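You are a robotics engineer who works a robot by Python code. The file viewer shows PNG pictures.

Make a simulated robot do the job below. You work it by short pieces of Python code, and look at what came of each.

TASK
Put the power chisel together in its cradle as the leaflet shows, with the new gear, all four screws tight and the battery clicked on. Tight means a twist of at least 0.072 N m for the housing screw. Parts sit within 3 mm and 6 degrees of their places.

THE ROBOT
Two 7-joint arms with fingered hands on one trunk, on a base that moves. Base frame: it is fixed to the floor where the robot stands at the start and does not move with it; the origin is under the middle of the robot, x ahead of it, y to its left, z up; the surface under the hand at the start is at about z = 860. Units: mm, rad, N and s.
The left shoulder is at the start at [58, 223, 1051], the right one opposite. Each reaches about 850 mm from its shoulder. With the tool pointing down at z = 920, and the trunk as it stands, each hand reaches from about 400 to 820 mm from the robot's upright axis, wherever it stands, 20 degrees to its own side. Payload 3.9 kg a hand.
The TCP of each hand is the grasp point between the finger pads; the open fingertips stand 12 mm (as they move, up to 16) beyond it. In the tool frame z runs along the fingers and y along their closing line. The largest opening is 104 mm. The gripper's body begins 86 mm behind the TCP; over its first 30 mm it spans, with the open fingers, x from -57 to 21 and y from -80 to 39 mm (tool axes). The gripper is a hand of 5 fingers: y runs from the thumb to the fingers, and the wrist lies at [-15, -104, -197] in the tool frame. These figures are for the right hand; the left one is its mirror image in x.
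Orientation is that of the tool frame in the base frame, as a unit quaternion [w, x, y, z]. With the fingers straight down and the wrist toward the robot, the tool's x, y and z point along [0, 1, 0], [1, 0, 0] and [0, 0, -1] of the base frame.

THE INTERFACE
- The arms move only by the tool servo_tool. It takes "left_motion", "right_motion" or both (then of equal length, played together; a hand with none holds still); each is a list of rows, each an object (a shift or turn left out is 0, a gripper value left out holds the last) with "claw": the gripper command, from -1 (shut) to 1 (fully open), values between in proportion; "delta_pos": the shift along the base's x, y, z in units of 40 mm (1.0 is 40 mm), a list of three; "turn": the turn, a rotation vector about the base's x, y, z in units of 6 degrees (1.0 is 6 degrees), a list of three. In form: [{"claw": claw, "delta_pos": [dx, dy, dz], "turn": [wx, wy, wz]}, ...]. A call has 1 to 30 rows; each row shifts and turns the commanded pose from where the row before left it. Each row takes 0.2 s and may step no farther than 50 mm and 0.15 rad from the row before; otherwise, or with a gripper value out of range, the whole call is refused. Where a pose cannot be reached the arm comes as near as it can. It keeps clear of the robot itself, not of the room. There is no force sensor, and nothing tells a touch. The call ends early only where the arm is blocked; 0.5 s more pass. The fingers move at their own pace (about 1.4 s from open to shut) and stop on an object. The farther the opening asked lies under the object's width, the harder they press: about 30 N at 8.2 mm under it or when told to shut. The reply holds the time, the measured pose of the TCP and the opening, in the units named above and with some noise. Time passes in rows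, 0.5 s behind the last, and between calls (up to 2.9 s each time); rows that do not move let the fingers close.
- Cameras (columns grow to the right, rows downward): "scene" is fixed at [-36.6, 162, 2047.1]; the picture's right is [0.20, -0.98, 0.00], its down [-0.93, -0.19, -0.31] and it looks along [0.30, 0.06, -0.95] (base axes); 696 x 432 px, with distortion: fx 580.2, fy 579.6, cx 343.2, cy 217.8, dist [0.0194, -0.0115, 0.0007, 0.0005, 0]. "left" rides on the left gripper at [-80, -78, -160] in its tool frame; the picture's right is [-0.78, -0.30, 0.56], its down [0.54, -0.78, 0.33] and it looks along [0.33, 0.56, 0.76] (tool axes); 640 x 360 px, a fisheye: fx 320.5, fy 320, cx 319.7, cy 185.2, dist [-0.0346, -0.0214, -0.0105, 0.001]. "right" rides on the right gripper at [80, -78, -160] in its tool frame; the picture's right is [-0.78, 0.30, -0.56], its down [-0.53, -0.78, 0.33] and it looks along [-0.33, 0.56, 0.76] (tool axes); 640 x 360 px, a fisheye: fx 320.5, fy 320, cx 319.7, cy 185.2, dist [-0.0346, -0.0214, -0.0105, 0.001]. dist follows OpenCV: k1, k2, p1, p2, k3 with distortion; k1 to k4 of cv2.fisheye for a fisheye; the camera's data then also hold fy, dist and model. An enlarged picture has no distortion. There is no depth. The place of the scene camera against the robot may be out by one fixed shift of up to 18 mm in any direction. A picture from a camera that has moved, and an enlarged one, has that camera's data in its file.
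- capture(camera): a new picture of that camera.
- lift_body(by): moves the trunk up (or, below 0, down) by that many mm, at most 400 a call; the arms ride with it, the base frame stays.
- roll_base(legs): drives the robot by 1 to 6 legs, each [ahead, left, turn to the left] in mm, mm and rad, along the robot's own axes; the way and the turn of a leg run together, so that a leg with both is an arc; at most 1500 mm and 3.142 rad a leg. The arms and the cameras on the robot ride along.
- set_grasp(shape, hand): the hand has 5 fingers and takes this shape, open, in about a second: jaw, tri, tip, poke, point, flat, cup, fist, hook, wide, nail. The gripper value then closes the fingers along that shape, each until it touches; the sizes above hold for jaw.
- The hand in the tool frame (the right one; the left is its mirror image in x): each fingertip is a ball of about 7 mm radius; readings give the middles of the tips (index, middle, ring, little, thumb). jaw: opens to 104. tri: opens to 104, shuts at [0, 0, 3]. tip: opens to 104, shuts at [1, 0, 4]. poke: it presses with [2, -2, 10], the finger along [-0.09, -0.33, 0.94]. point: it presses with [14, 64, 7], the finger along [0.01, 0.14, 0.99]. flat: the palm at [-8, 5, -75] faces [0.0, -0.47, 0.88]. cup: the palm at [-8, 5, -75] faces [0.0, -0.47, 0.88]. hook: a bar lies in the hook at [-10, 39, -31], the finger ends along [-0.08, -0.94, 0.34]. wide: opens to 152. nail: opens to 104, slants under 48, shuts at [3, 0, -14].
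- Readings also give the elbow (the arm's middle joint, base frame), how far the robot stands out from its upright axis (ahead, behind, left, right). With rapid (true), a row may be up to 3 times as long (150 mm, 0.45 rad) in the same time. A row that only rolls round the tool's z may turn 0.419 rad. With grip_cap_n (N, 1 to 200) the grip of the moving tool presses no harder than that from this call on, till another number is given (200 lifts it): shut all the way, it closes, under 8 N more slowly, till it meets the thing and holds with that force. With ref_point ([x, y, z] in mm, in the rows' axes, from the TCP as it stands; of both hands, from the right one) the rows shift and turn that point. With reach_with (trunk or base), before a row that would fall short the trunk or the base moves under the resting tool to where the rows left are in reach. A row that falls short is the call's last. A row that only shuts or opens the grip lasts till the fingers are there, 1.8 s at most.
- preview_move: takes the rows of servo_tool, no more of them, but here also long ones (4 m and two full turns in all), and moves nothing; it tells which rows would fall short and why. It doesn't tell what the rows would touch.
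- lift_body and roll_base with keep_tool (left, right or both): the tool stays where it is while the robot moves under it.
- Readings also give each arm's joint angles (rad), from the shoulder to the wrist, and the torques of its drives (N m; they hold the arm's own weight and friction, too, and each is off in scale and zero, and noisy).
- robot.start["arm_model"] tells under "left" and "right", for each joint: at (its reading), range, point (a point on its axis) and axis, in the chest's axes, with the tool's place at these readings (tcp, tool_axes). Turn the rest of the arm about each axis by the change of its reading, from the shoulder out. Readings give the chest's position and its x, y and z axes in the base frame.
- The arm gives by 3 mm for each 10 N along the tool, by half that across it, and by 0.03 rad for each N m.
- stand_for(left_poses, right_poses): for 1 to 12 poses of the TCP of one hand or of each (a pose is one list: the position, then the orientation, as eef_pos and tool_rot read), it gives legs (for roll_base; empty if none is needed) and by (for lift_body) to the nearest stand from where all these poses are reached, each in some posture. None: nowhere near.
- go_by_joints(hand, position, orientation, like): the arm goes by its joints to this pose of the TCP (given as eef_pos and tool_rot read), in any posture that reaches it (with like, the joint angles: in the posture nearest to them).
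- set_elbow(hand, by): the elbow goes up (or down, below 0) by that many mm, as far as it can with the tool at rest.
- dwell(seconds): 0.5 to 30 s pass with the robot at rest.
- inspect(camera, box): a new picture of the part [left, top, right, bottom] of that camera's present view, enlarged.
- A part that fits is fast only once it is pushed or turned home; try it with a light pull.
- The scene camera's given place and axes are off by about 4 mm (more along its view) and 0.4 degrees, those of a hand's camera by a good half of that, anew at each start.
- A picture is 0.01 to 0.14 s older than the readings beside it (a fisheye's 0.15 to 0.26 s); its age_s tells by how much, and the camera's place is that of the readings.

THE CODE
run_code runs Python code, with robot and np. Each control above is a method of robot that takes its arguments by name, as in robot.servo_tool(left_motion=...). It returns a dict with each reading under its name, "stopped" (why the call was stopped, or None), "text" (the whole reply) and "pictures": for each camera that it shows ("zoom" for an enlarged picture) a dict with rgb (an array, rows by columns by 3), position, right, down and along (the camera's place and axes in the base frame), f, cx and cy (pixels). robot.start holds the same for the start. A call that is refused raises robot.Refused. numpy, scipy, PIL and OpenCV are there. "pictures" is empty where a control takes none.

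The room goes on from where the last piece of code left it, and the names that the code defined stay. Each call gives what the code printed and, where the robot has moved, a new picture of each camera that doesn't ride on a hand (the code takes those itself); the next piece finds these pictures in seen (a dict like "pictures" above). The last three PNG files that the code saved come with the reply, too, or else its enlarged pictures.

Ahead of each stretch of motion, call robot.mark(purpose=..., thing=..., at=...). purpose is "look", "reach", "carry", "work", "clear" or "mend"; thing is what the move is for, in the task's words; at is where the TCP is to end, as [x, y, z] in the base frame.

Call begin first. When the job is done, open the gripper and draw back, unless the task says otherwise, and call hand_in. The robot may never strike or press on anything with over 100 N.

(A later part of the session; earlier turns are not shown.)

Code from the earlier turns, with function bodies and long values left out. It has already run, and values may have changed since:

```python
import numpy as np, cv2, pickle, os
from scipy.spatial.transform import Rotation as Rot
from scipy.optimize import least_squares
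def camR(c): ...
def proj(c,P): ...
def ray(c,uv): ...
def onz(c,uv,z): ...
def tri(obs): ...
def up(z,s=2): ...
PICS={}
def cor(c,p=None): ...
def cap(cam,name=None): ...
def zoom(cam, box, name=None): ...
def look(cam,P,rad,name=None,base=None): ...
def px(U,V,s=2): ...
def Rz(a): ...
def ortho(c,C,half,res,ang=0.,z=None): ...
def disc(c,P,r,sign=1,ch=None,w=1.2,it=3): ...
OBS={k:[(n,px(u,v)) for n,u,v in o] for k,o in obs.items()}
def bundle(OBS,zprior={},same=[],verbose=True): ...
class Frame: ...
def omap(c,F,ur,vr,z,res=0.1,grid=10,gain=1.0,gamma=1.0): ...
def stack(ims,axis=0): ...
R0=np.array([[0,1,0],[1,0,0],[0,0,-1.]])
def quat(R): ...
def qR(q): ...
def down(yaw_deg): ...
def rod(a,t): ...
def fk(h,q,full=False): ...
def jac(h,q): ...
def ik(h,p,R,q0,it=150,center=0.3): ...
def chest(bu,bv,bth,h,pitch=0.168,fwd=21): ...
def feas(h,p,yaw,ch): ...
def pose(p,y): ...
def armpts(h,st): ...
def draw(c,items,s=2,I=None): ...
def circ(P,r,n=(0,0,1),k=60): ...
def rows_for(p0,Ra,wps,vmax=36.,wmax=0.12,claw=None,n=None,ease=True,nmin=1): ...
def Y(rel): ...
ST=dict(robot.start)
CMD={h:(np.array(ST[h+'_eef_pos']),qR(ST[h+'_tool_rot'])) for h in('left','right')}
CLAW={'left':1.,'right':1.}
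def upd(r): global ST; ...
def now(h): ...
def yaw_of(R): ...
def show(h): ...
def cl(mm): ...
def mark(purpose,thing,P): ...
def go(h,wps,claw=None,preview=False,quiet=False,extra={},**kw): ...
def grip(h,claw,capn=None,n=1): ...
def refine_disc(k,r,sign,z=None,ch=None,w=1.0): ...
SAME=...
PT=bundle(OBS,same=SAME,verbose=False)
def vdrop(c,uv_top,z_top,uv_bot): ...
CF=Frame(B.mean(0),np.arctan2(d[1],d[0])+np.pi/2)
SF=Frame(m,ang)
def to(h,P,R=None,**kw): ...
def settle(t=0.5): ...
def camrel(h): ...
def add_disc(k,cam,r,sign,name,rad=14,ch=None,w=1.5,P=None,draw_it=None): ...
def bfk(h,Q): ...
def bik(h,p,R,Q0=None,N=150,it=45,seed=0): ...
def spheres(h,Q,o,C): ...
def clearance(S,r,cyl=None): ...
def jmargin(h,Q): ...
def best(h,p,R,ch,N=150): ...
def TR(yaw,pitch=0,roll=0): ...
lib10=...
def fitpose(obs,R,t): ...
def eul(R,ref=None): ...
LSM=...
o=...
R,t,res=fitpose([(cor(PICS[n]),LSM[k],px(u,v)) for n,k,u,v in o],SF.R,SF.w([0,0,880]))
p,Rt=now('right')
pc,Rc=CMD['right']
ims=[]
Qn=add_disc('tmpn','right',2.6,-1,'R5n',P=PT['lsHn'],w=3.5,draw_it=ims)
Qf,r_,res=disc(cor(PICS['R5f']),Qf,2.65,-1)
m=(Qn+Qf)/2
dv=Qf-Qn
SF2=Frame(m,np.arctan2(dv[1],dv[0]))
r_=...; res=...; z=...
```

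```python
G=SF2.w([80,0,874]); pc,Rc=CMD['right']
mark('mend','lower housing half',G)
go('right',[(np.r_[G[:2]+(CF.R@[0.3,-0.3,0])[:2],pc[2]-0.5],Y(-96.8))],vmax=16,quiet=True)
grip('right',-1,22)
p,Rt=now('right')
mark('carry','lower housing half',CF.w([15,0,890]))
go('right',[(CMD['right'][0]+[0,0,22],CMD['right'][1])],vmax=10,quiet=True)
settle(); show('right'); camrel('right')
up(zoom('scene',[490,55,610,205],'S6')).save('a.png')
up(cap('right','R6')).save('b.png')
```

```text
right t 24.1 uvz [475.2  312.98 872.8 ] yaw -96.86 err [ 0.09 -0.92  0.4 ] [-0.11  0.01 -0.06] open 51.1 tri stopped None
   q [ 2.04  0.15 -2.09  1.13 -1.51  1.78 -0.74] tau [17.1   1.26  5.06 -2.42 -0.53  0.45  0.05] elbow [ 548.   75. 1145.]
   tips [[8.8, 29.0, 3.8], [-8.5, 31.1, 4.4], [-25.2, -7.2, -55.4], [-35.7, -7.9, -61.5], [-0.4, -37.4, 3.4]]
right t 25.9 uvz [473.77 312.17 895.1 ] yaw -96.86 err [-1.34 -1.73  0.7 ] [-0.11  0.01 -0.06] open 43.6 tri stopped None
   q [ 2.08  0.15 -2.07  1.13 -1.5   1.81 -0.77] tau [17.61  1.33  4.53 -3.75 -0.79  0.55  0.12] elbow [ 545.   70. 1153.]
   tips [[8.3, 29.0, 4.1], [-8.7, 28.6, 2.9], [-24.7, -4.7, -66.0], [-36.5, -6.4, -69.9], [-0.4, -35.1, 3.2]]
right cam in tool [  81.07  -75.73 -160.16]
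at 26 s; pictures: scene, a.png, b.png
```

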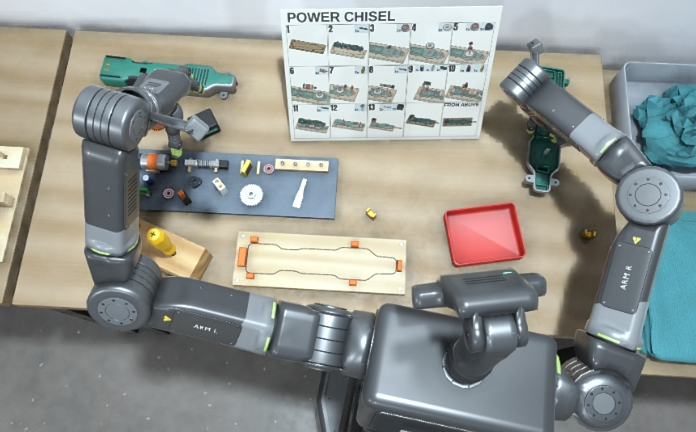

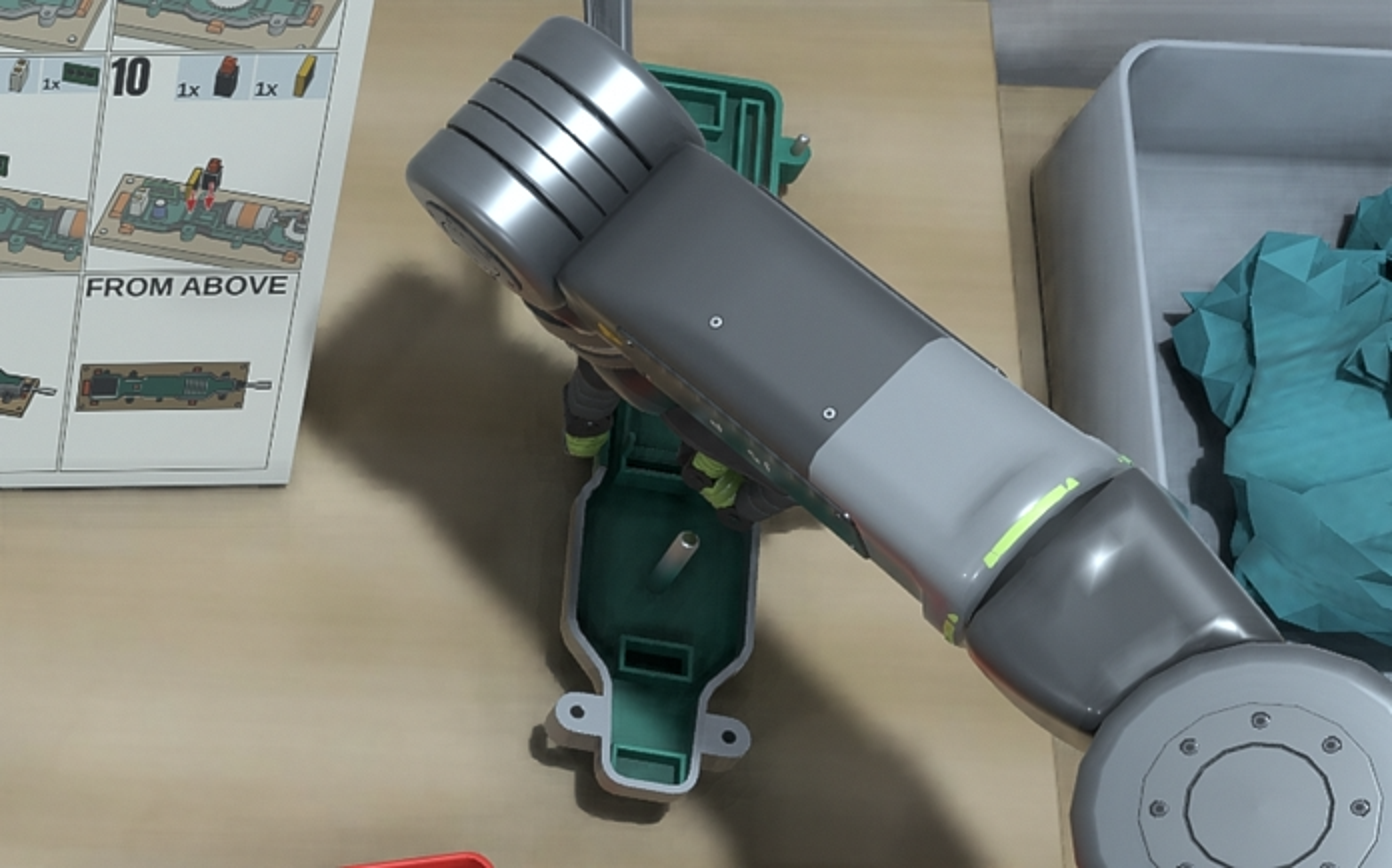

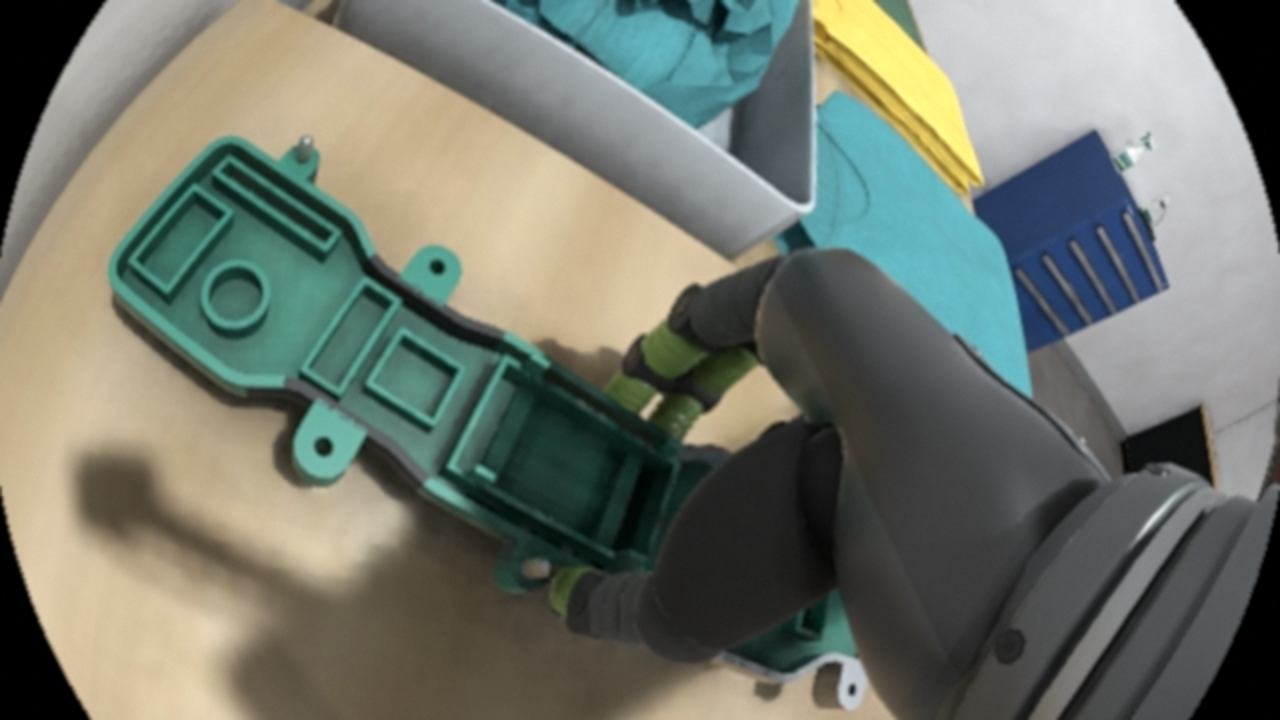

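```python
lib11=r'''
def disc3(c,R,t,m,r,sign=-1,w=1.2,ch=None,it=3):
    """disc in the tilted frame (R,t) at model point m; returns pixel of its centre"""
    d=dict(c); Rc=R.T@camR(c); d['position']=R.T@(c['position']-t); d['right'],d['down'],d['along']=Rc[:,0],Rc[:,1],Rc[:,2]
    Q,r2,res=disc(d,m,r,sign,ch,w,it); return proj(d,Q),r2,res
def handpose(h,c=None):
    """the hand's rigid pose from its camera's given place"""
    c=c or cap(h); Rm,tm=MOUNT[h]; R=camR(c)@Rm.T
    return c['position']-R@tm,R
MOUNT={}
for h,n in(('left','L0a'),('right','R0a')):
    c=PICS[n]; MOUNT[h]=(R0.T@camR(c),np.array([-80. if h=='left' else 80.,-78,-160]))
'''
open('lib.py','a').write(lib11); exec(lib11)
print(MOUNT)
c6=cor(PICS['R6']); s6=cor(PICS['S6'])
o=[(c6,LSM['Hn'],px(324,447)),(c6,LSM['Hf'],px(437,267)),(c6,LSM['Fn'],px(852,690)),(c6,LSM['Pf'],px(306,142)),(s6,LSM['Fn'],px(577,712)),(s6,LSM['Ff'],px(729,737)),(s6,LSM['Pf'],px(804,139))]
R,t,res=fitpose(o,SF2.R,SF2.w([0,0,885]))
def shell_fit(R,t,views):
    o=[]
    for cam,ks in views:
        base=cap(cam)
        for k in ks:
            z=cor(look(cam,R@np.array(LSM[k])+t,14,base=base))
            if k=='Ring': uv,r2,rs=disc3(z,R,t,LSM[k],8.1,-1,w=1.5)
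            else: uv,r2,rs=disc3(z,R,t,LSM[k],2.68,-1,w=1.8,it=4)
            print(cam,k,'%.2f %.3f'%(r2,rs),end='; ')
            if rs<0.12: o.append((z,LSM[k],uv))
    R,t,res=fitpose(o,R,t); print('res',np.abs(res).max()); return R,t,o
R,t,o=shell_fit(R,t,[('right',['Hn','Hf','Fn']),('scene',['Fn','Ff'])])
print(eul(R,SF2.R),SF2.l(t))
for m in[(-87,0,0),(80,0,0),(220,0,0)]: print(m,SF2.l(R@np.array(m)+t))
p,Rt=handpose('right'); print(CF.l(p))
for tp in ST['right_fingertips']: print(R.T@(p+Rt@np.array(tp)-t))
INH=(Rt.T@R,Rt.T@(t-p))
```

```text
{'left': (array([[-0.78,  0.53,  0.33],
       [-0.3 , -0.78,  0.56],
       [ 0.56,  0.33,  0.76]]), array([ -80.,  -78., -160.])), 'right': (array([[-0.78, -0.54, -0.34],
       [ 0.3 , -0.78,  0.56],
       [-0.56,  0.33,  0.76]]), array([  80.,  -78., -160.]))}
right Hn 2.71 0.016; right Hf 2.68 0.026; right Fn 2.66 0.027; scene Fn 2.69 0.039; scene Ff 2.67 0.025; res 2.232781761426395
[-0.56 -2.75  1.06] [  1.35  -0.4  879.4 ]
(-87, 0, 0) [-85.55   0.45 875.23]
(80, 0, 0) [ 81.25  -1.18 883.24]
(220, 0, 0) [221.09  -2.54 889.95]
[476.26 313.35 895.09]
[71.21 31.77  7.57]
[88.25 31.54  7.97]
[107.8   -0.29  76.64]
[119.79  -1.82  80.01]
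[ 80.54 -32.23   9.26]
at 26 s; pictures: 128_zoom.png, 130_zoom.png, 131_zoom.png
```

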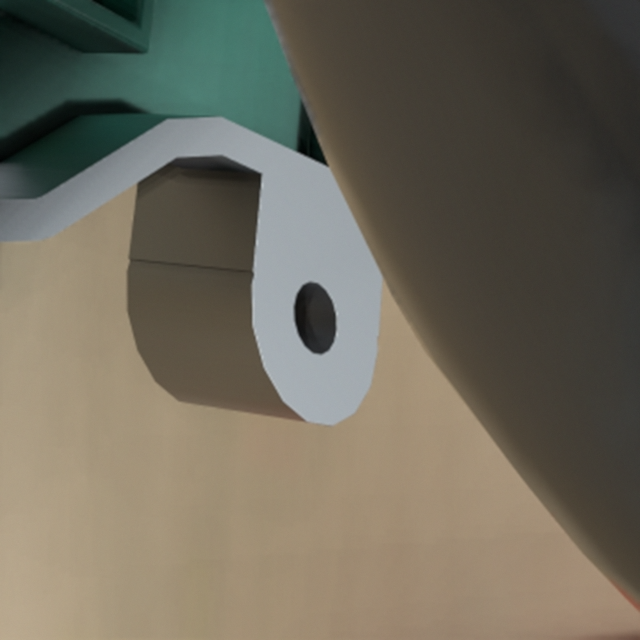

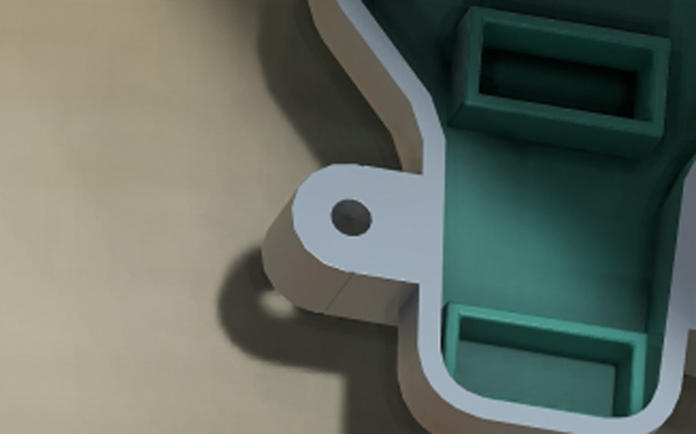

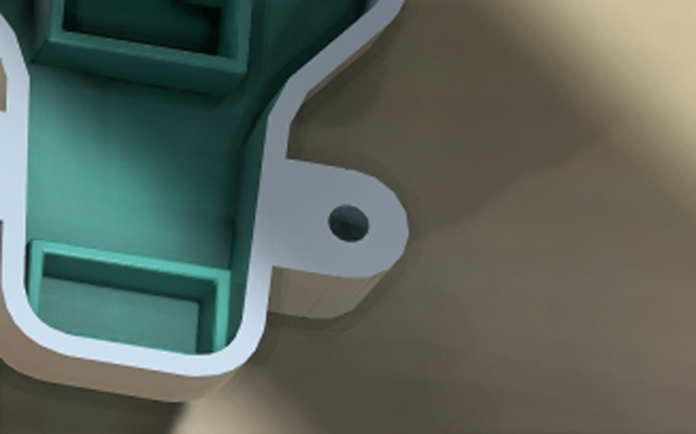

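```python
settle(2.0); show('right')
R,t,o=shell_fit(R,t,[('right',['Hn','Hf','Fn']),('scene',['Fn','Ff'])])
print(eul(R,SF2.R),SF2.l(t))
up(zoom('right',[260,150,380,320],'R6a')).save('a.png')
```

```text
right t 27.9 uvz [473.77 312.17 895.1 ] yaw -96.86 err [-1.34 -1.73  0.7 ] [-0.11  0.01 -0.06] open 43.3 tri stopped None
   q [ 2.08  0.15 -2.07  1.13 -1.5   1.81 -0.77] tau [18.23  1.19  5.01 -2.85 -0.81  0.66  0.11] elbow [ 545.   70. 1153.]
   tips [[8.5, 27.5, 3.8], [-8.7, 28.6, 2.9], [-24.7, -4.7, -66.0], [-36.5, -6.4, -69.9], [-1.3, -35.1, 3.2]]
right Hn 2.72 0.014; right Hf 2.68 0.018; right Fn 2.65 0.025; scene Fn 2.70 0.037; scene Ff 2.67 0.031; res 2.2371215790365113
[ 0.57 -2.54  0.9 ] [  1.67  -1.98 879.8 ]
at 28 s; pictures: scene, a.png
```

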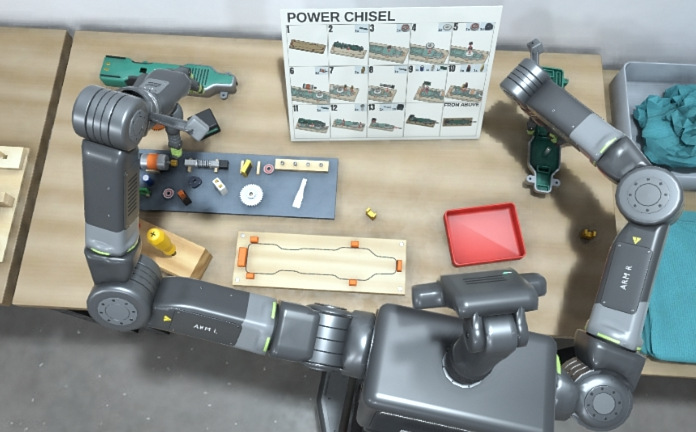

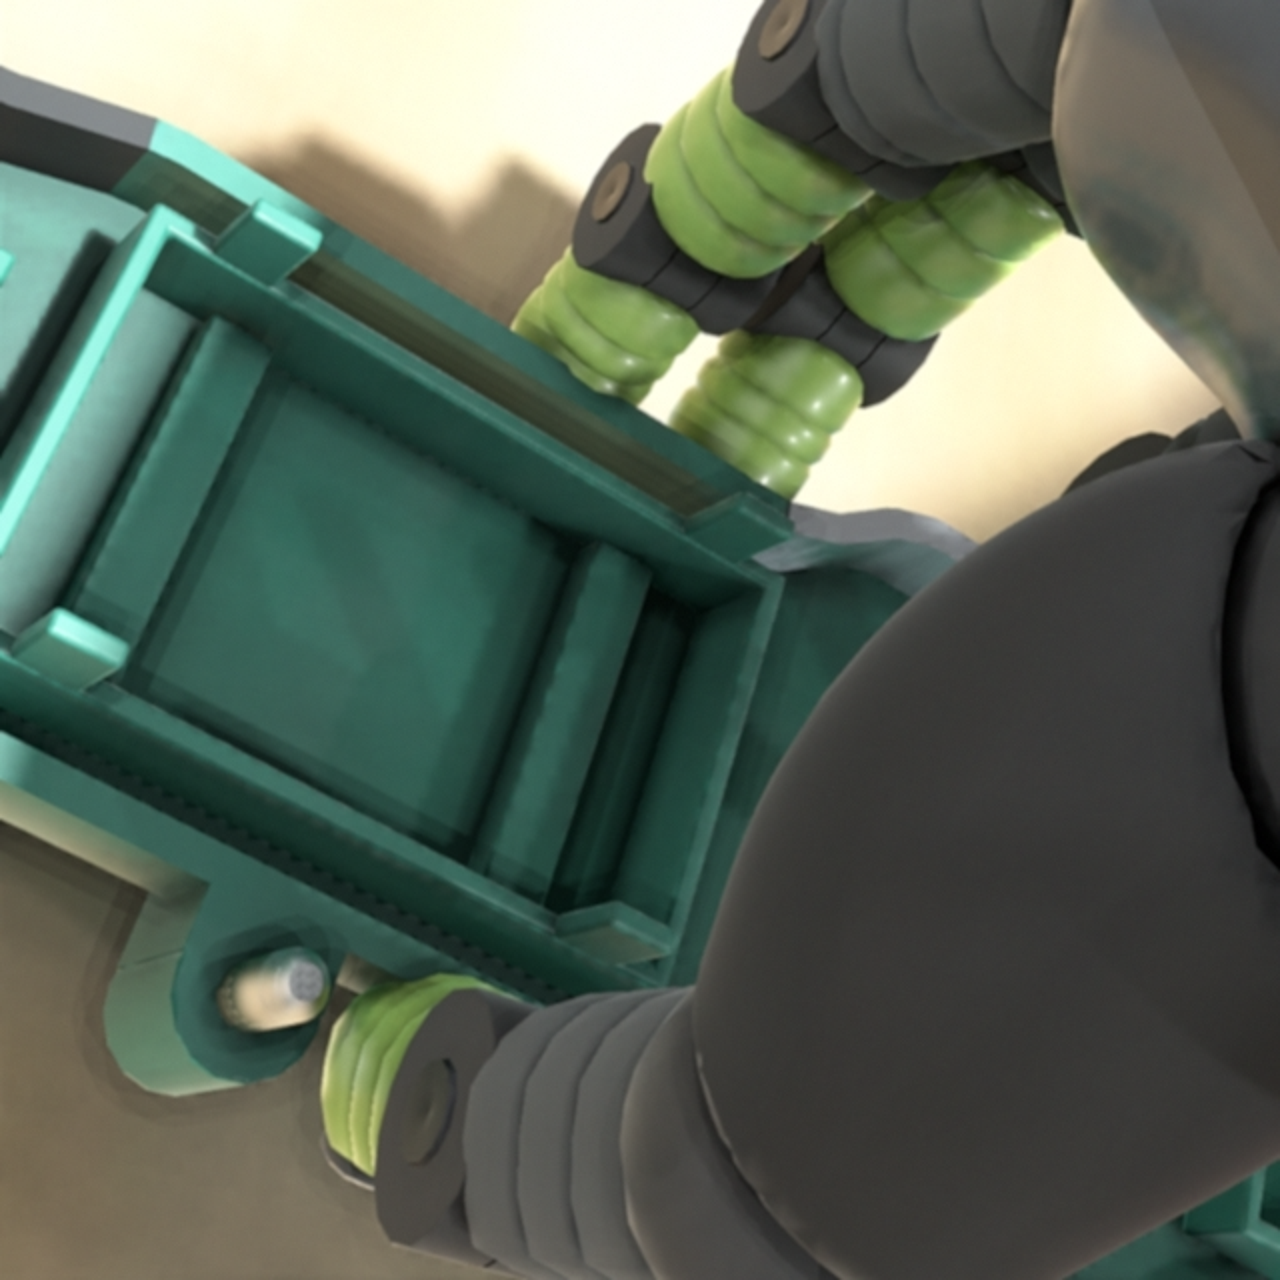

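```python
lib12=r'''
def resync():
    for h in('left','right'): CMD[h]=handpose(h)
def leg_to(bu,bv,bth):
    x,y,a=ST['robot x, y, heading']; T=CF.w([bu,bv,0]); th=CF.ang+np.radians(bth)-a
    d=Rz(-a)[:2,:2]@(T[:2]-[x,y])
    V=np.eye(2) if abs(th)<1e-6 else np.array([[np.sin(th),-(1-np.cos(th))],[1-np.cos(th),np.sin(th)]])/th
    s=np.linalg.solve(V,d); return [float(s[0]),float(s[1]),float(th)]
def chest_now(): 
    C=np.array(ST['chest axes']).T; u,s,vt=np.linalg.svd(C); return np.array(ST['chest position']),u@vt
'''
open('lib.py','a').write(lib12); exec(lib12)
mark('carry','lower housing half',CF.w([15,0,890]))
r=upd(robot.lift_body(by=190)); print(r['text'])
```

```text
time: 30.9
left_eef_pos: [343.0, 512.8, 1378.9]
left_tool_rot: [0.001, 0.707, 0.707, 0.0]
left_opening: 103.4
left_shape: jaw
left_fingertips: [[-5.9, 58.0, 2.8], [10.5, 59.7, 3.7], [27.8, 60.3, -0.1], [42.7, 56.8, -18.5], [0.0, -59.1, 1.3]]
left_joint angles: [0.188, 1.965, 0.475, 1.442, 1.922, -1.593, 0.054]
left_joint torques: [5.79, 13.89, 4.65, -1.69, 0.06, 0.57, -0.02]
left_elbow: [5.0, 521.7, 1385.4]
right_eef_pos: [600.8, -148.8, 1085.4]
right_tool_rot: [0.001, 1.0, 0.01, 0.001]
right_opening: 43.6
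right_shape: tri
right_fingertips: [[8.5, 27.5, 3.8], [-8.7, 28.6, 2.9], [-24.7, -4.7, -66.0], [-36.5, -6.4, -69.9], [-1.3, -35.1, 3.2]]
right_joint angles: [1.794, 0.045, -1.993, 0.787, -1.644, 1.831, -0.962]
right_joint torques: [19.65, 2.28, 4.11, -2.67, -0.92, 0.52, 0.22]
right_elbow: [331.7, -221.7, 1311.2]
trunk travel left (down, up): [-365.0, 26.0]
robot x, y, heading: [-1.8, 2.7, -0.003]
stands out: [635.0, 324.0, 595.0, 297.0]
chest position: [-28.3, 3.5, 1248.5]
chest axes: [[1.0, 0.0, -0.0053], [0.0, 1.0, -0.0023], [0.0053, 0.0023, 1.0]]
at 31 s; pictures: scene
```

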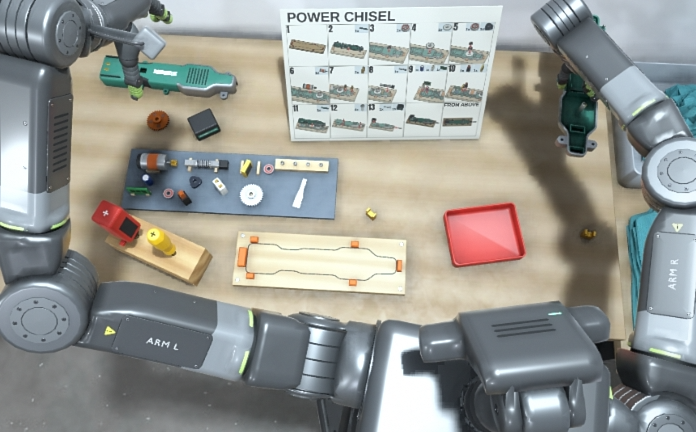

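```python
settle(); resync()
up(zoom('scene',[118,143,222,208],'Sm1')).save('a.png')
up(zoom('scene',[90,45,245,145],'Sus')).save('b.png')
up(zoom('scene',[85,190,215,290],'Sdrv')).save('c.png')
zoom('scene',[185,145,289,210],'Sm2'); zoom('scene',[245,148,349,213],'Sm3'); zoom('scene',[95,45,199,110],'Sus1'); zoom('scene',[145,55,249,120],'Sus2'); zoom('scene',[135,90,239,155],'Sbat'); zoom('scene',[320,180,424,245],'Sg1'); zoom('scene',[540,200,644,265],'Sg2')
for k in ['boltBL','boltFL','boltBR','boltFR']:
    OBS[k]=[o for o in OBS[k] if PICS[o[0]]['cam']!='scene']
    add_disc(k,'scene',4.0,1,'S_'+k,ch=[-1,0,1.5])
```

```text
boltBL S_boltBL r 3.96 res 0.045 off [ 0.05 -0.05  0.  ] f 9176.6
boltFL S_boltFL r 3.94 res 0.046 off [ 0.07 -0.11  0.  ] f 9176.6
boltBR S_boltBR r 4.02 res 0.033 off [ 0.49 -0.06  0.  ] f 9176.6
boltFR S_boltFR r 4.02 res 0.031 off [ 0.32 -0.05  0.  ] f 9176.6
at 31 s; pictures: scene, a.png, b.png, c.png
```

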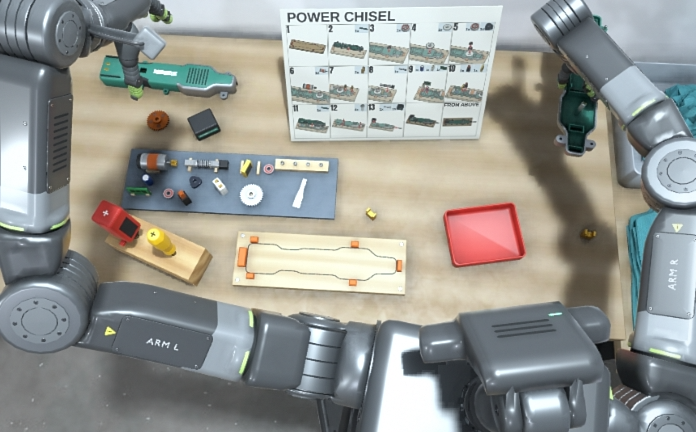

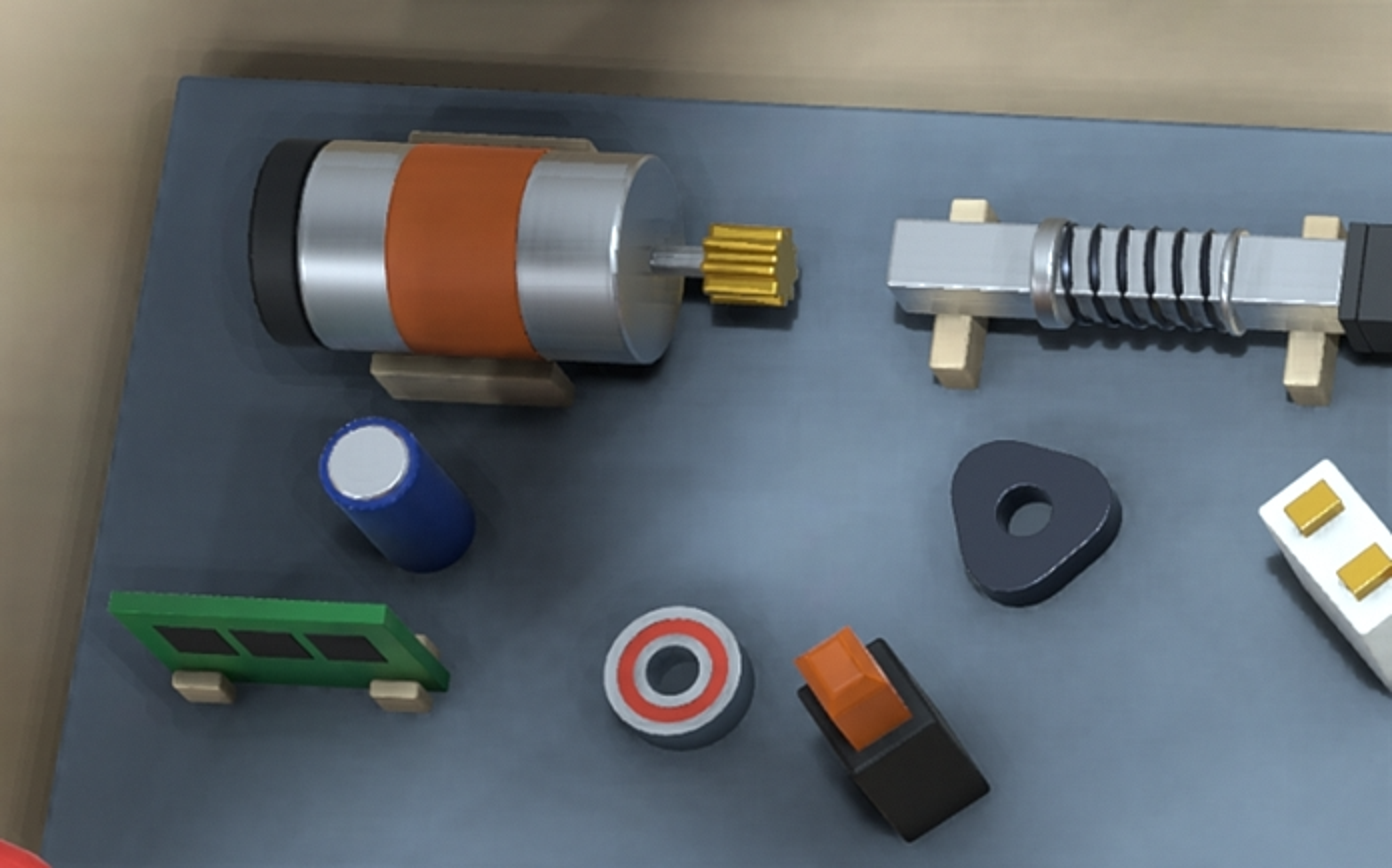

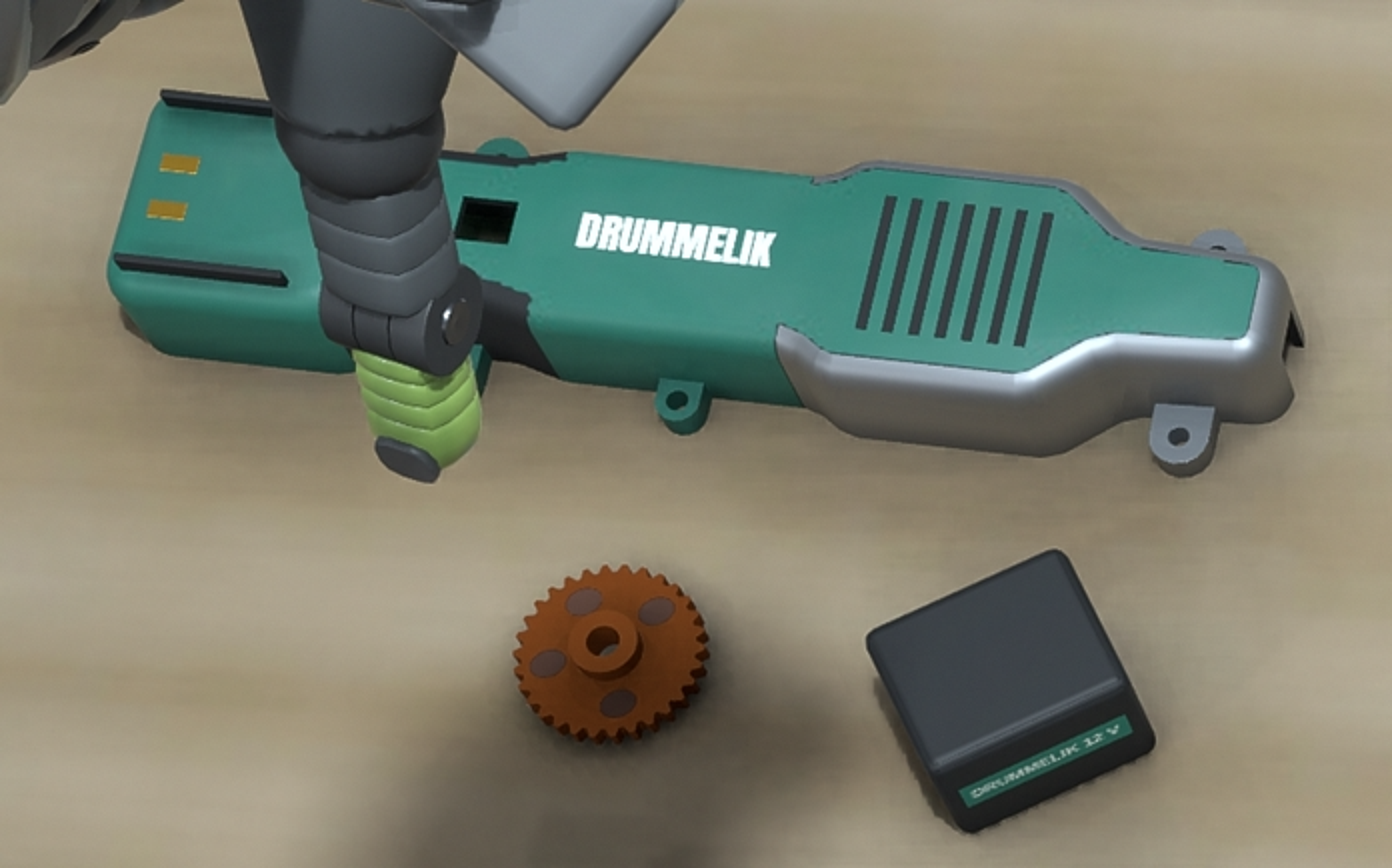

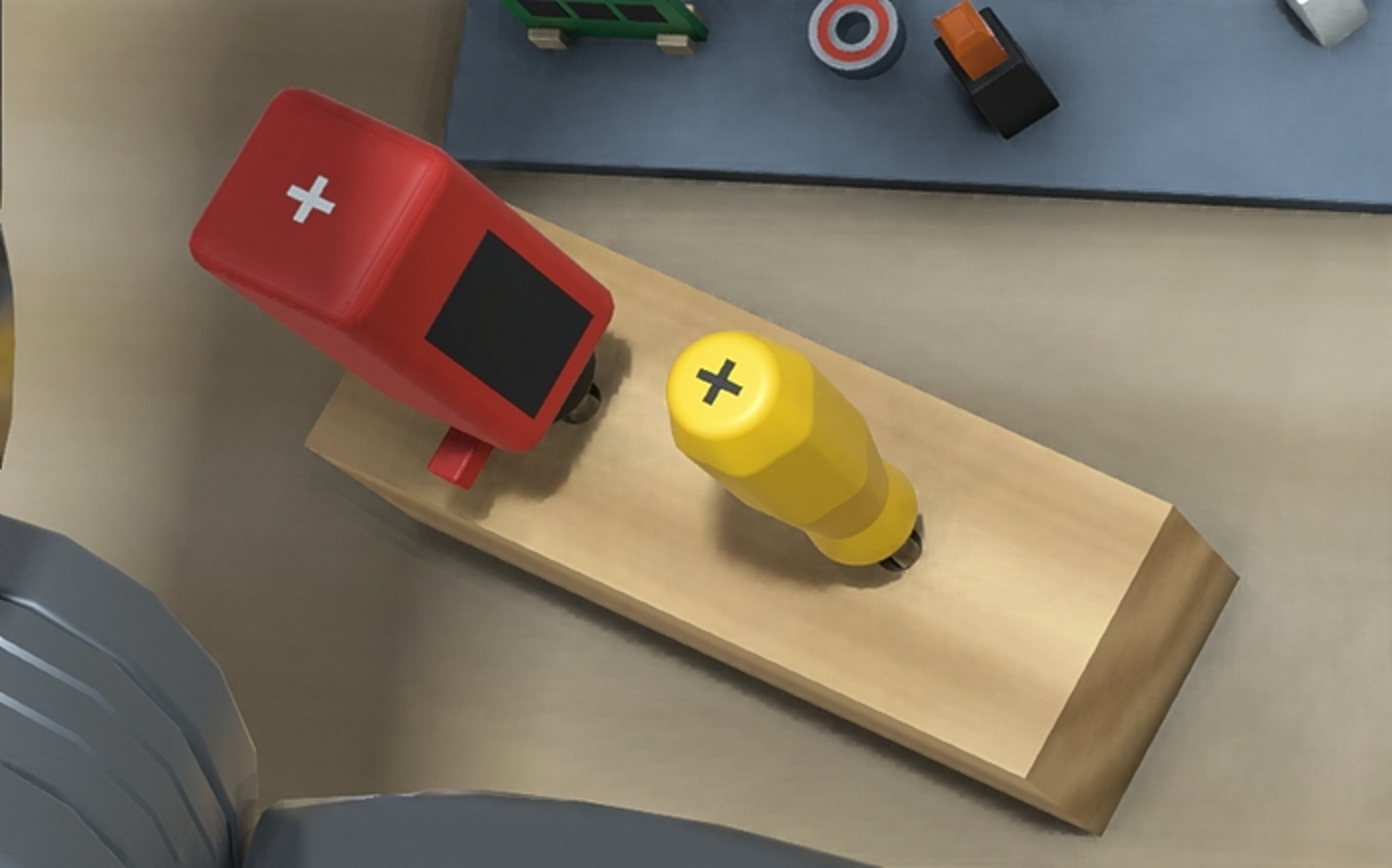

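```python
PT=bundle(OBS,same=SAME,verbose=False)
B=np.array([PT[k] for k in['boltBL','boltFL','boltBR','boltFR']]); print(CF.l(B))
cS=cor(PICS['Sdrv']); cL=cor(PICS['L0f'])
for nm,a,b in [('red top',(311,199),(264,1067)),('yel top',(719,381),(642,1026)),('stand BR',(1172,504),(893,701)),('stand FR',(1026,777),(1000,1016))]:
    P,e=tri([(cS,px(*a)),(cL,px(*b))]); print(nm,CF.l(P),e)
print(CF.l(onz(cS,px(580,403),927)),CF.l(onz(cS,px(902,552),927)))
LP={'brgA135':((-336,132,877),135,0),'cam60':((-282,162,879),60,0),'motor10':((-378,200,890),0,10),
 'cap90':((-381,157,890),90,0),'pcb90':((-398,130,888),90,0),'pcb-90':((-398,130,888),-90,0),'sw43':((-305,120,890),43,0),'sw133':((-305,120,890),133,0),'plung':((-265,205,882),0,0),
 'rear0':((-137,-6,915),0,0),'rear90':((-120,20,910),90,0),'pin0':((70,0,920),0,0),'pin45':((70,0,920),45,0),'pl0':((130,0,900),0,0),'upper':((-375,415,890),-3,0),'batt':((-275,295,890),30,0),'drv':((-368,19,1075),-20,0),'dS1':((-65,-32,1060),-20,0),'dS2':((132,-28,1060),-20,0),'bit':((-55,150,875),-103,0),'bitin':((200,0,900),0,0)}
RP={'shell':((15,0,890),0,0),'g2':((557,92,880),-100,0),'g1':((101,110,880),50,0),'nose':((150,0,900),0,0),'scr':((-96,212,890),0,0),'bitin':((200,0,900),0,0)}
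for bu,bv in [(-40,-350),(-40,-390),(0,-370),(-80,-370)]:
    ch=chest(bu,bv,0,1248.5,pitch=0.005,fwd=-27); print((bu,bv),end=': ')
    for h,PP in(('left',LP),('right',RP)):
        for k,(p,y,pi) in PP.items():
            b=best(h,p,TR(y,pi),ch); print(k,'X' if b is None else '%.0f/%.2f'%(b[1],b[2]),end='; ')
        print('|')
```

```text
scene [-0.32 -0.01  0.26] [-10.23  -2.23  -5.07]
left [-0.04  0.28 -0.02] [ 0.32  0.88 -0.66]
right [-0.08  0.11 -0.15] [ 1.69 -1.33  2.1 ]
[[-166.08   46.9   878.23]
 [-166.11  -47.47  878.23]
 [ 168.13   47.06  878.23]
 [ 168.07  -47.41  878.25]]
red top [-369.16   18.09 1084.62] [0.3 0.3]
yel top [-291.37   -7.34 1054.41] [0.07 0.07]
stand BR [-227.58    3.14  927.51] [0.25 0.25]
stand FR [-252.41  -62.57  928.96] [0.17 0.17]
[-368.39   19.43  927.  ] [-288.53  -11.65  927.  ]
(-40, -350): brgA135 23/0.27; cam60 50/0.29; motor10 32/0.39; cap90 32/0.34; pcb90 18/0.23; pcb-90 63/0.77; sw43 9/0.28; sw133 25/0.33; plung 11/0.27; rear0 70/0.19; rear90 91/0.33; pin0 82/0.35; pin45 120/0.12; pl0 49/0.23; upper X; batt 47/0.54; drv 5/0.26; dS1 9/0.08; dS2 172/0.28; bit 55/0.56; bitin 117/0.01; |
shell 199/0.32; g2 236/0.64; g1 126/0.73; nose 241/0.16; scr 29/0.43; bitin 245/0.16; |
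(-40, -390): brgA135 23/0.30; cam60 50/0.32; motor10 28/0.38; cap90 33/0.27; pcb90 19/0.18; pcb-90 63/0.69; sw43 9/0.54; sw133 25/0.28; plung 14/0.20; rear0 81/0.30; rear90 91/0.33; pin0 71/0.39; pin45 121/0.15; pl0 65/0.24; upper X; batt 48/0.48; drv 5/0.32; dS1 44/0.20; dS2 160/0.32; bit 59/0.55; bitin 135/0.01; |
shell 199/0.43; g2 236/0.67; g1 126/0.90; nose 241/0.28; scr 29/0.37; bitin 245/0.28; |
(0, -370): brgA135 23/0.26; cam60 35/0.35; motor10 35/0.27; cap90 31/0.33; pcb90 15/0.26; pcb-90 63/0.68; sw43 9/0.32; sw133 25/0.25; plung 15/0.19; rear0 81/0.20; rear90 91/0.32; pin0 97/0.48; pin45 184/0.19; pl0 60/0.35; upper X; batt 52/0.48; drv 5/0.05; dS1 41/0.08; dS2 161/0.42; bit 61/0.60; bitin 118/0.14; |
shell 199/0.45; g2 236/0.60; g1 126/0.82; nose 241/0.24; scr 29/0.30; bitin 245/0.21; |
(-80, -370): brgA135 23/0.25; cam60 43/0.37; motor10 33/0.49; cap90 28/0.40; pcb90 19/0.21; pcb-90 63/0.70; sw43 9/0.26; sw133 25/0.28; plung 15/0.21; rear0 81/0.30; rear90 91/0.32; pin0 36/0.29; pin45 101/0.04; pl0 62/0.11; upper X; batt 53/0.42; drv 5/0.26; dS1 50/0.23; dS2 159/0.18; bit 49/0.51; bitin X; |
shell 199/0.31; g2 236/0.72; g1 126/0.82; nose 241/0.22; scr 29/0.47; bitin 245/0.24; |
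at 31 s; pictures: none, as the robot has not moved
```

```python
mark('carry','lower housing half',CF.w([15,0,890]))
wps=[(CF.w([415,195,1060]),Y(-66)),(CF.w([332,117,1010]),Y(-8.3))]
pp,rr=go('right',wps,preview=True,vmax=32,wmax=0.11)
print(leg_to(-20,-385,0))
```

```text
16 rows: every row is in reach
right fingertips at the last pose, as now bent (base frame): [[412.0, -26.0, 1006.0], [412.0, -44.0, 1007.0], [380.0, -60.0, 1076.0], [378.0, -72.0, 1080.0], [349.0, -34.0, 1007.0]]
[-142.56010530773335, 249.9915947386763, 0.14464492418952946]
at 31 s; pictures: scene
```

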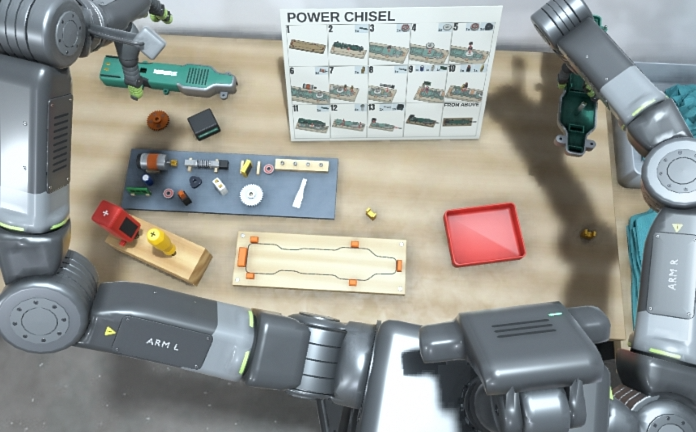

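```python
go('right',wps,vmax=32,wmax=0.11)
if not ST['stopped'] and ST['right_opening']>38:
    r=upd(robot.roll_base(legs=[leg_to(-20,-385,0)])); print(r['text'])
    settle(); resync(); show('right'); show('left'); camrel('right'); camrel('left')
up(cap('right','R7')).save('a.png'); up(cap('left','L7')).save('b.png')
```

```text
right t 35.6 uvz [ 331.95  115.93 1008.5 ] yaw -8.28 err [-0.05 -1.07 -1.5 ] [-0.25 -0.05  0.02] open 43.2 tri stopped None
   q [ 1.88  0.36 -2.04  2.2  -2.19  1.32 -1.14] tau [13.05  1.32  6.18 -0.79 -1.01  0.25  0.12] elbow [ 606.    4. 1338.]
   tips [[8.5, 27.5, 3.8], [-8.7, 28.6, 2.9], [-24.7, -4.7, -66.0], [-36.5, -6.4, -69.9], [-1.0, -34.6, 3.2]]
time: 38.3
left_eef_pos: [105.2, 798.9, 1380.9]
left_tool_rot: [0.003, 0.653, 0.757, 0.001]
left_opening: 103.4
left_shape: jaw
left_fingertips: [[-5.9, 58.0, 2.8], [10.5, 59.7, 3.7], [27.8, 60.3, -0.1], [42.7, 56.8, -18.5], [0.0, -59.1, 1.3]]
left_joint angles: [0.194, 1.955, 0.469, 1.454, 1.913, -1.59, 0.059]
left_joint torques: [5.02, 13.79, 4.71, -1.53, 0.0, 0.69, 0.02]
left_elbow: [-230.6, 760.9, 1389.8]
right_eef_pos: [224.8, 264.3, 1010.1]
right_tool_rot: [0.0, 0.656, 0.755, -0.001]
right_opening: 43.2
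right_shape: tri
right_fingertips: [[8.5, 27.5, 3.8], [-8.7, 28.6, 2.9], [-24.7, -4.7, -66.0], [-36.5, -6.4, -69.9], [0.2, -35.2, 3.4]]
right_joint angles: [1.88, 0.367, -2.04, 2.203, -2.19, 1.321, -1.143]
right_joint torques: [13.48, 1.89, 5.26, -1.0, -1.07, 0.24, 0.03]
right_elbow: [195.3, -32.8, 1338.3]
trunk travel left (down, up): [-367.0, 24.0]
robot x, y, heading: [-161.9, 241.8, 0.15]
stands out: [448.0, 321.0, 595.0, 391.0]
chest position: [-188.1, 239.6, 1253.4]
chest axes: [[0.9893, 0.1461, -0.0031], [-0.1461, 0.9893, -0.0022], [0.0028, 0.0027, 1.0]]
right t 38.8 uvz [  12.04    0.43 1010.1 ] yaw -0.09 err [-1.64  0.22  0.7 ] [-0.02 -0.16 -0.1 ] open 43.8 tri stopped None
   q [ 1.88  0.36 -2.04  2.2  -2.19  1.32 -1.14] tau [13.36  1.81  6.39 -0.57 -1.14  0.33  0.14] elbow [ 301.  -69. 1342.]
   tips [[8.5, 27.5, 3.8], [-8.7, 28.6, 2.9], [-24.7, -4.7, -66.0], [-36.5, -6.4, -69.9], [0.4, -35.5, 3.2]]
left t 38.8 uvz [-534.16  -42.29 1380.6 ] yaw 0.32 err [-1.3   0.37 -0.91] [ 0.1  -0.12  0.11] open 103.4 jaw stopped None
   q [ 0.19  1.96  0.47  1.45  1.91 -1.59  0.06] tau [ 5.33 13.73  4.53 -1.26  0.02  0.67  0.01] elbow [-543. -380. 1390.]
   tips [[-5.9, 58.0, 2.8], [10.5, 59.7, 3.7], [27.8, 60.3, -0.1], [42.7, 56.8, -18.5], [0.0, -59.1, 1.3]]
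right cam in tool [  77.77  -78.42 -159.48]
left cam in tool [ -81.49  -78.26 -160.86]
at 39 s; pictures: scene, a.png, b.png
```

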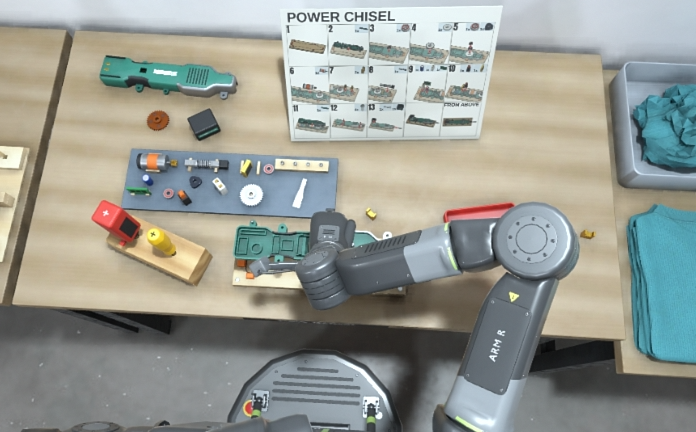

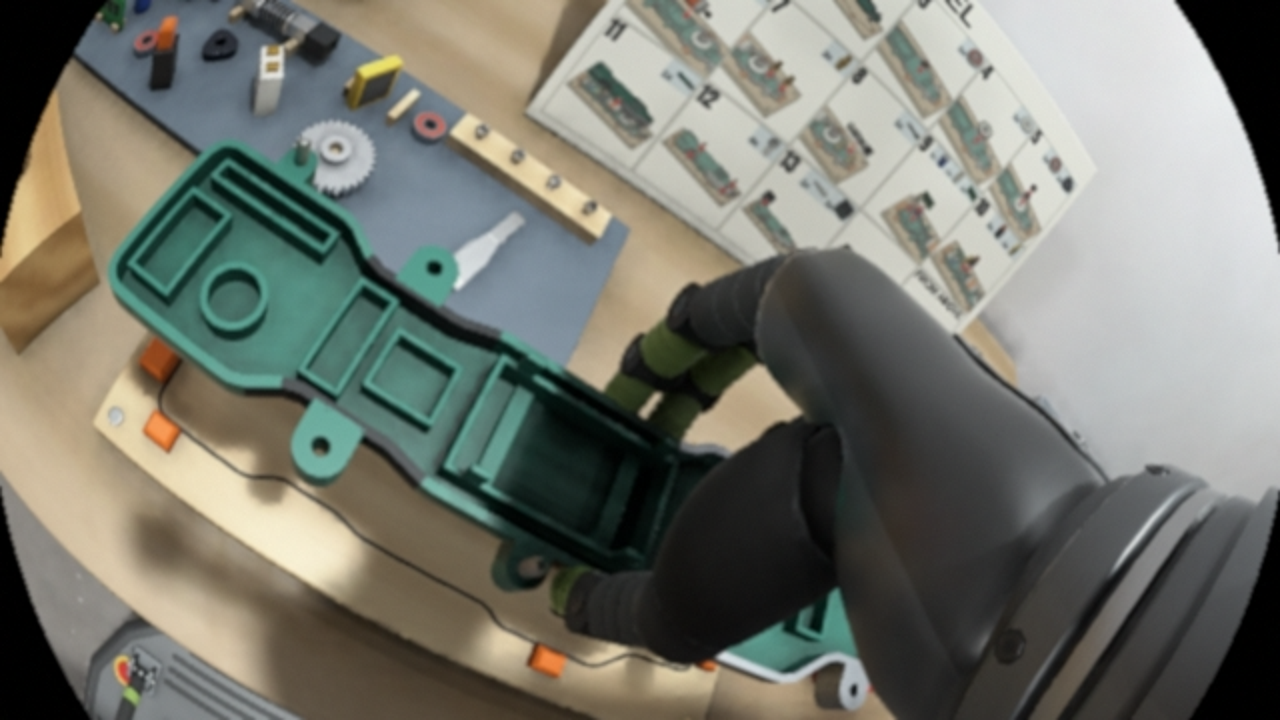

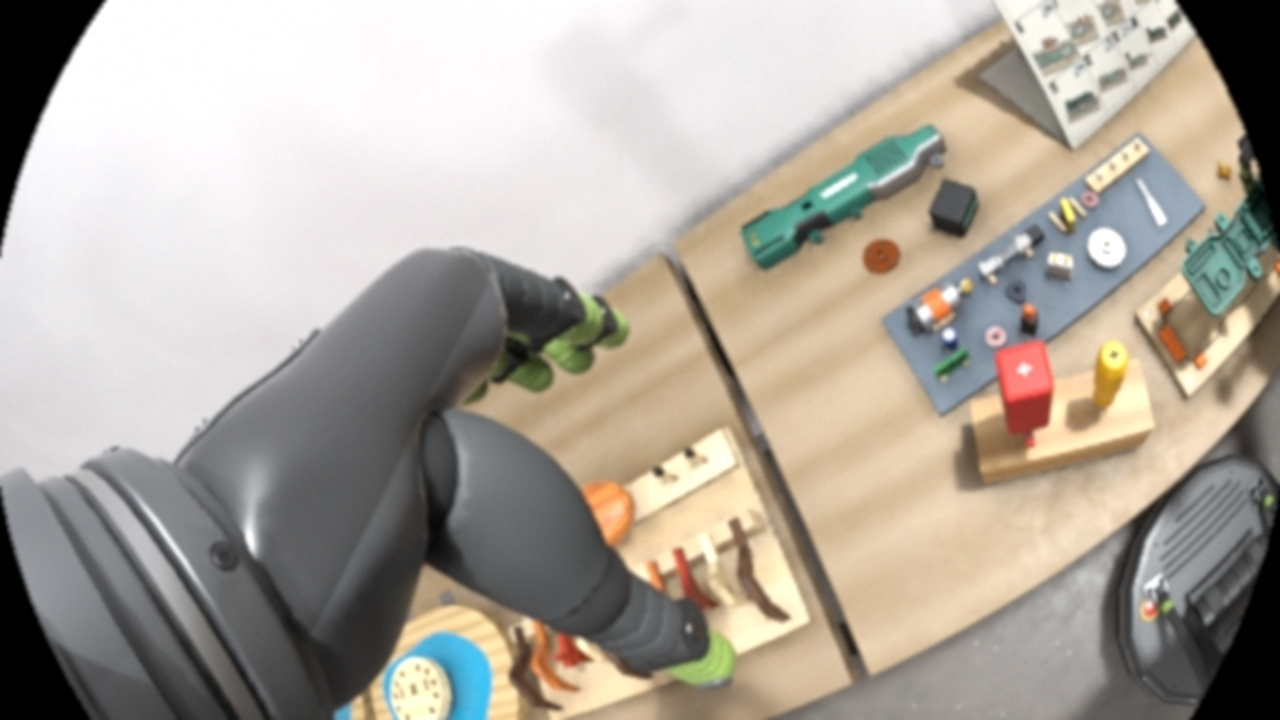

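```python
RED=[1,-0.5,-0.5]
FEAT={'brgA':(8.6,1,RED),'brgB':(8.6,1,RED),'gear':(4.0,-1,None),'boltBL':(4.0,1,[-1,0,1.5]),'boltFL':(4.0,1,[-1,0,1.5]),'boltBR':(4.0,1,[-1,0,1.5]),'boltFR':(4.0,1,[-1,0,1.5])}
ims=[]
for k in ['brgA','brgB','gear']:
    OBS[k]=[o for o in OBS[k] if PICS[o[0]]['cam']!='scene']
    r_,s_,ch=FEAT[k]; add_disc(k,'scene',r_,s_,'S_'+k,rad=20,ch=ch,draw_it=ims)
a=stack([i.resize((464,289)) for i in ims],1); a.save('a.png')
ims=[]
for k in ['brgA','brgB','gear','boltFL']:
    r_,s_,ch=FEAT[k]; add_disc(k,'right',r_,s_,'R7_'+k,rad=20,ch=ch,w=3,draw_it=ims)
stack([i.resize((400,400)) for i in ims],1).save('b.png')
ims=[]
for k in ['brgA','brgB','gear','boltFL','boltBL']:
    r_,s_,ch=FEAT[k]; add_disc(k,'left',r_,s_,'L7_'+k,rad=20,ch=ch,w=3,draw_it=ims)
stack([i.resize((320,320)) for i in ims],1).save('c.png')
```

```text
brgA S_brgA r 8.93 res 0.038 off [0.12 0.11 0.  ] f 9176.6
brgB S_brgB r 8.94 res 0.030 off [0.06 0.02 0.  ] f 9176.6
gear S_gear r 4.37 res 0.035 off [ 0.07 -0.08  0.  ] f 9176.6
brgA R7_brgA r 8.88 res 0.033 off [ 0.07 -0.2   0.  ] f 1946.3
brgB R7_brgB r 8.95 res 0.052 off [0.04 0.83 0.  ] f 2387.5
gear R7_gear r 4.38 res 0.029 off [0.01 0.3  0.  ] f 2387.5
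boltFL R7_boltFL r 4.01 res 0.039 off [ 0.06 -0.17  0.  ] f 2387.5
brgA L7_brgA r 8.87 res 0.056 off [ 1.33 -1.59  0.  ] f 2387.5
brgB L7_brgB r 8.89 res 0.066 off [ 1.57 -1.74  0.  ] f 2387.5
gear L7_gear r 4.32 res 0.052 off [ 1.49 -1.65  0.  ] f 2387.5
boltFL L7_boltFL r 3.92 res 0.050 off [ 1.49 -1.48  0.  ] f 2387.5
boltBL L7_boltBL r 3.97 res 0.046 off [ 1.32 -1.51  0.  ] f 2387.5
at 39 s; pictures: a.png, b.png, c.png
```

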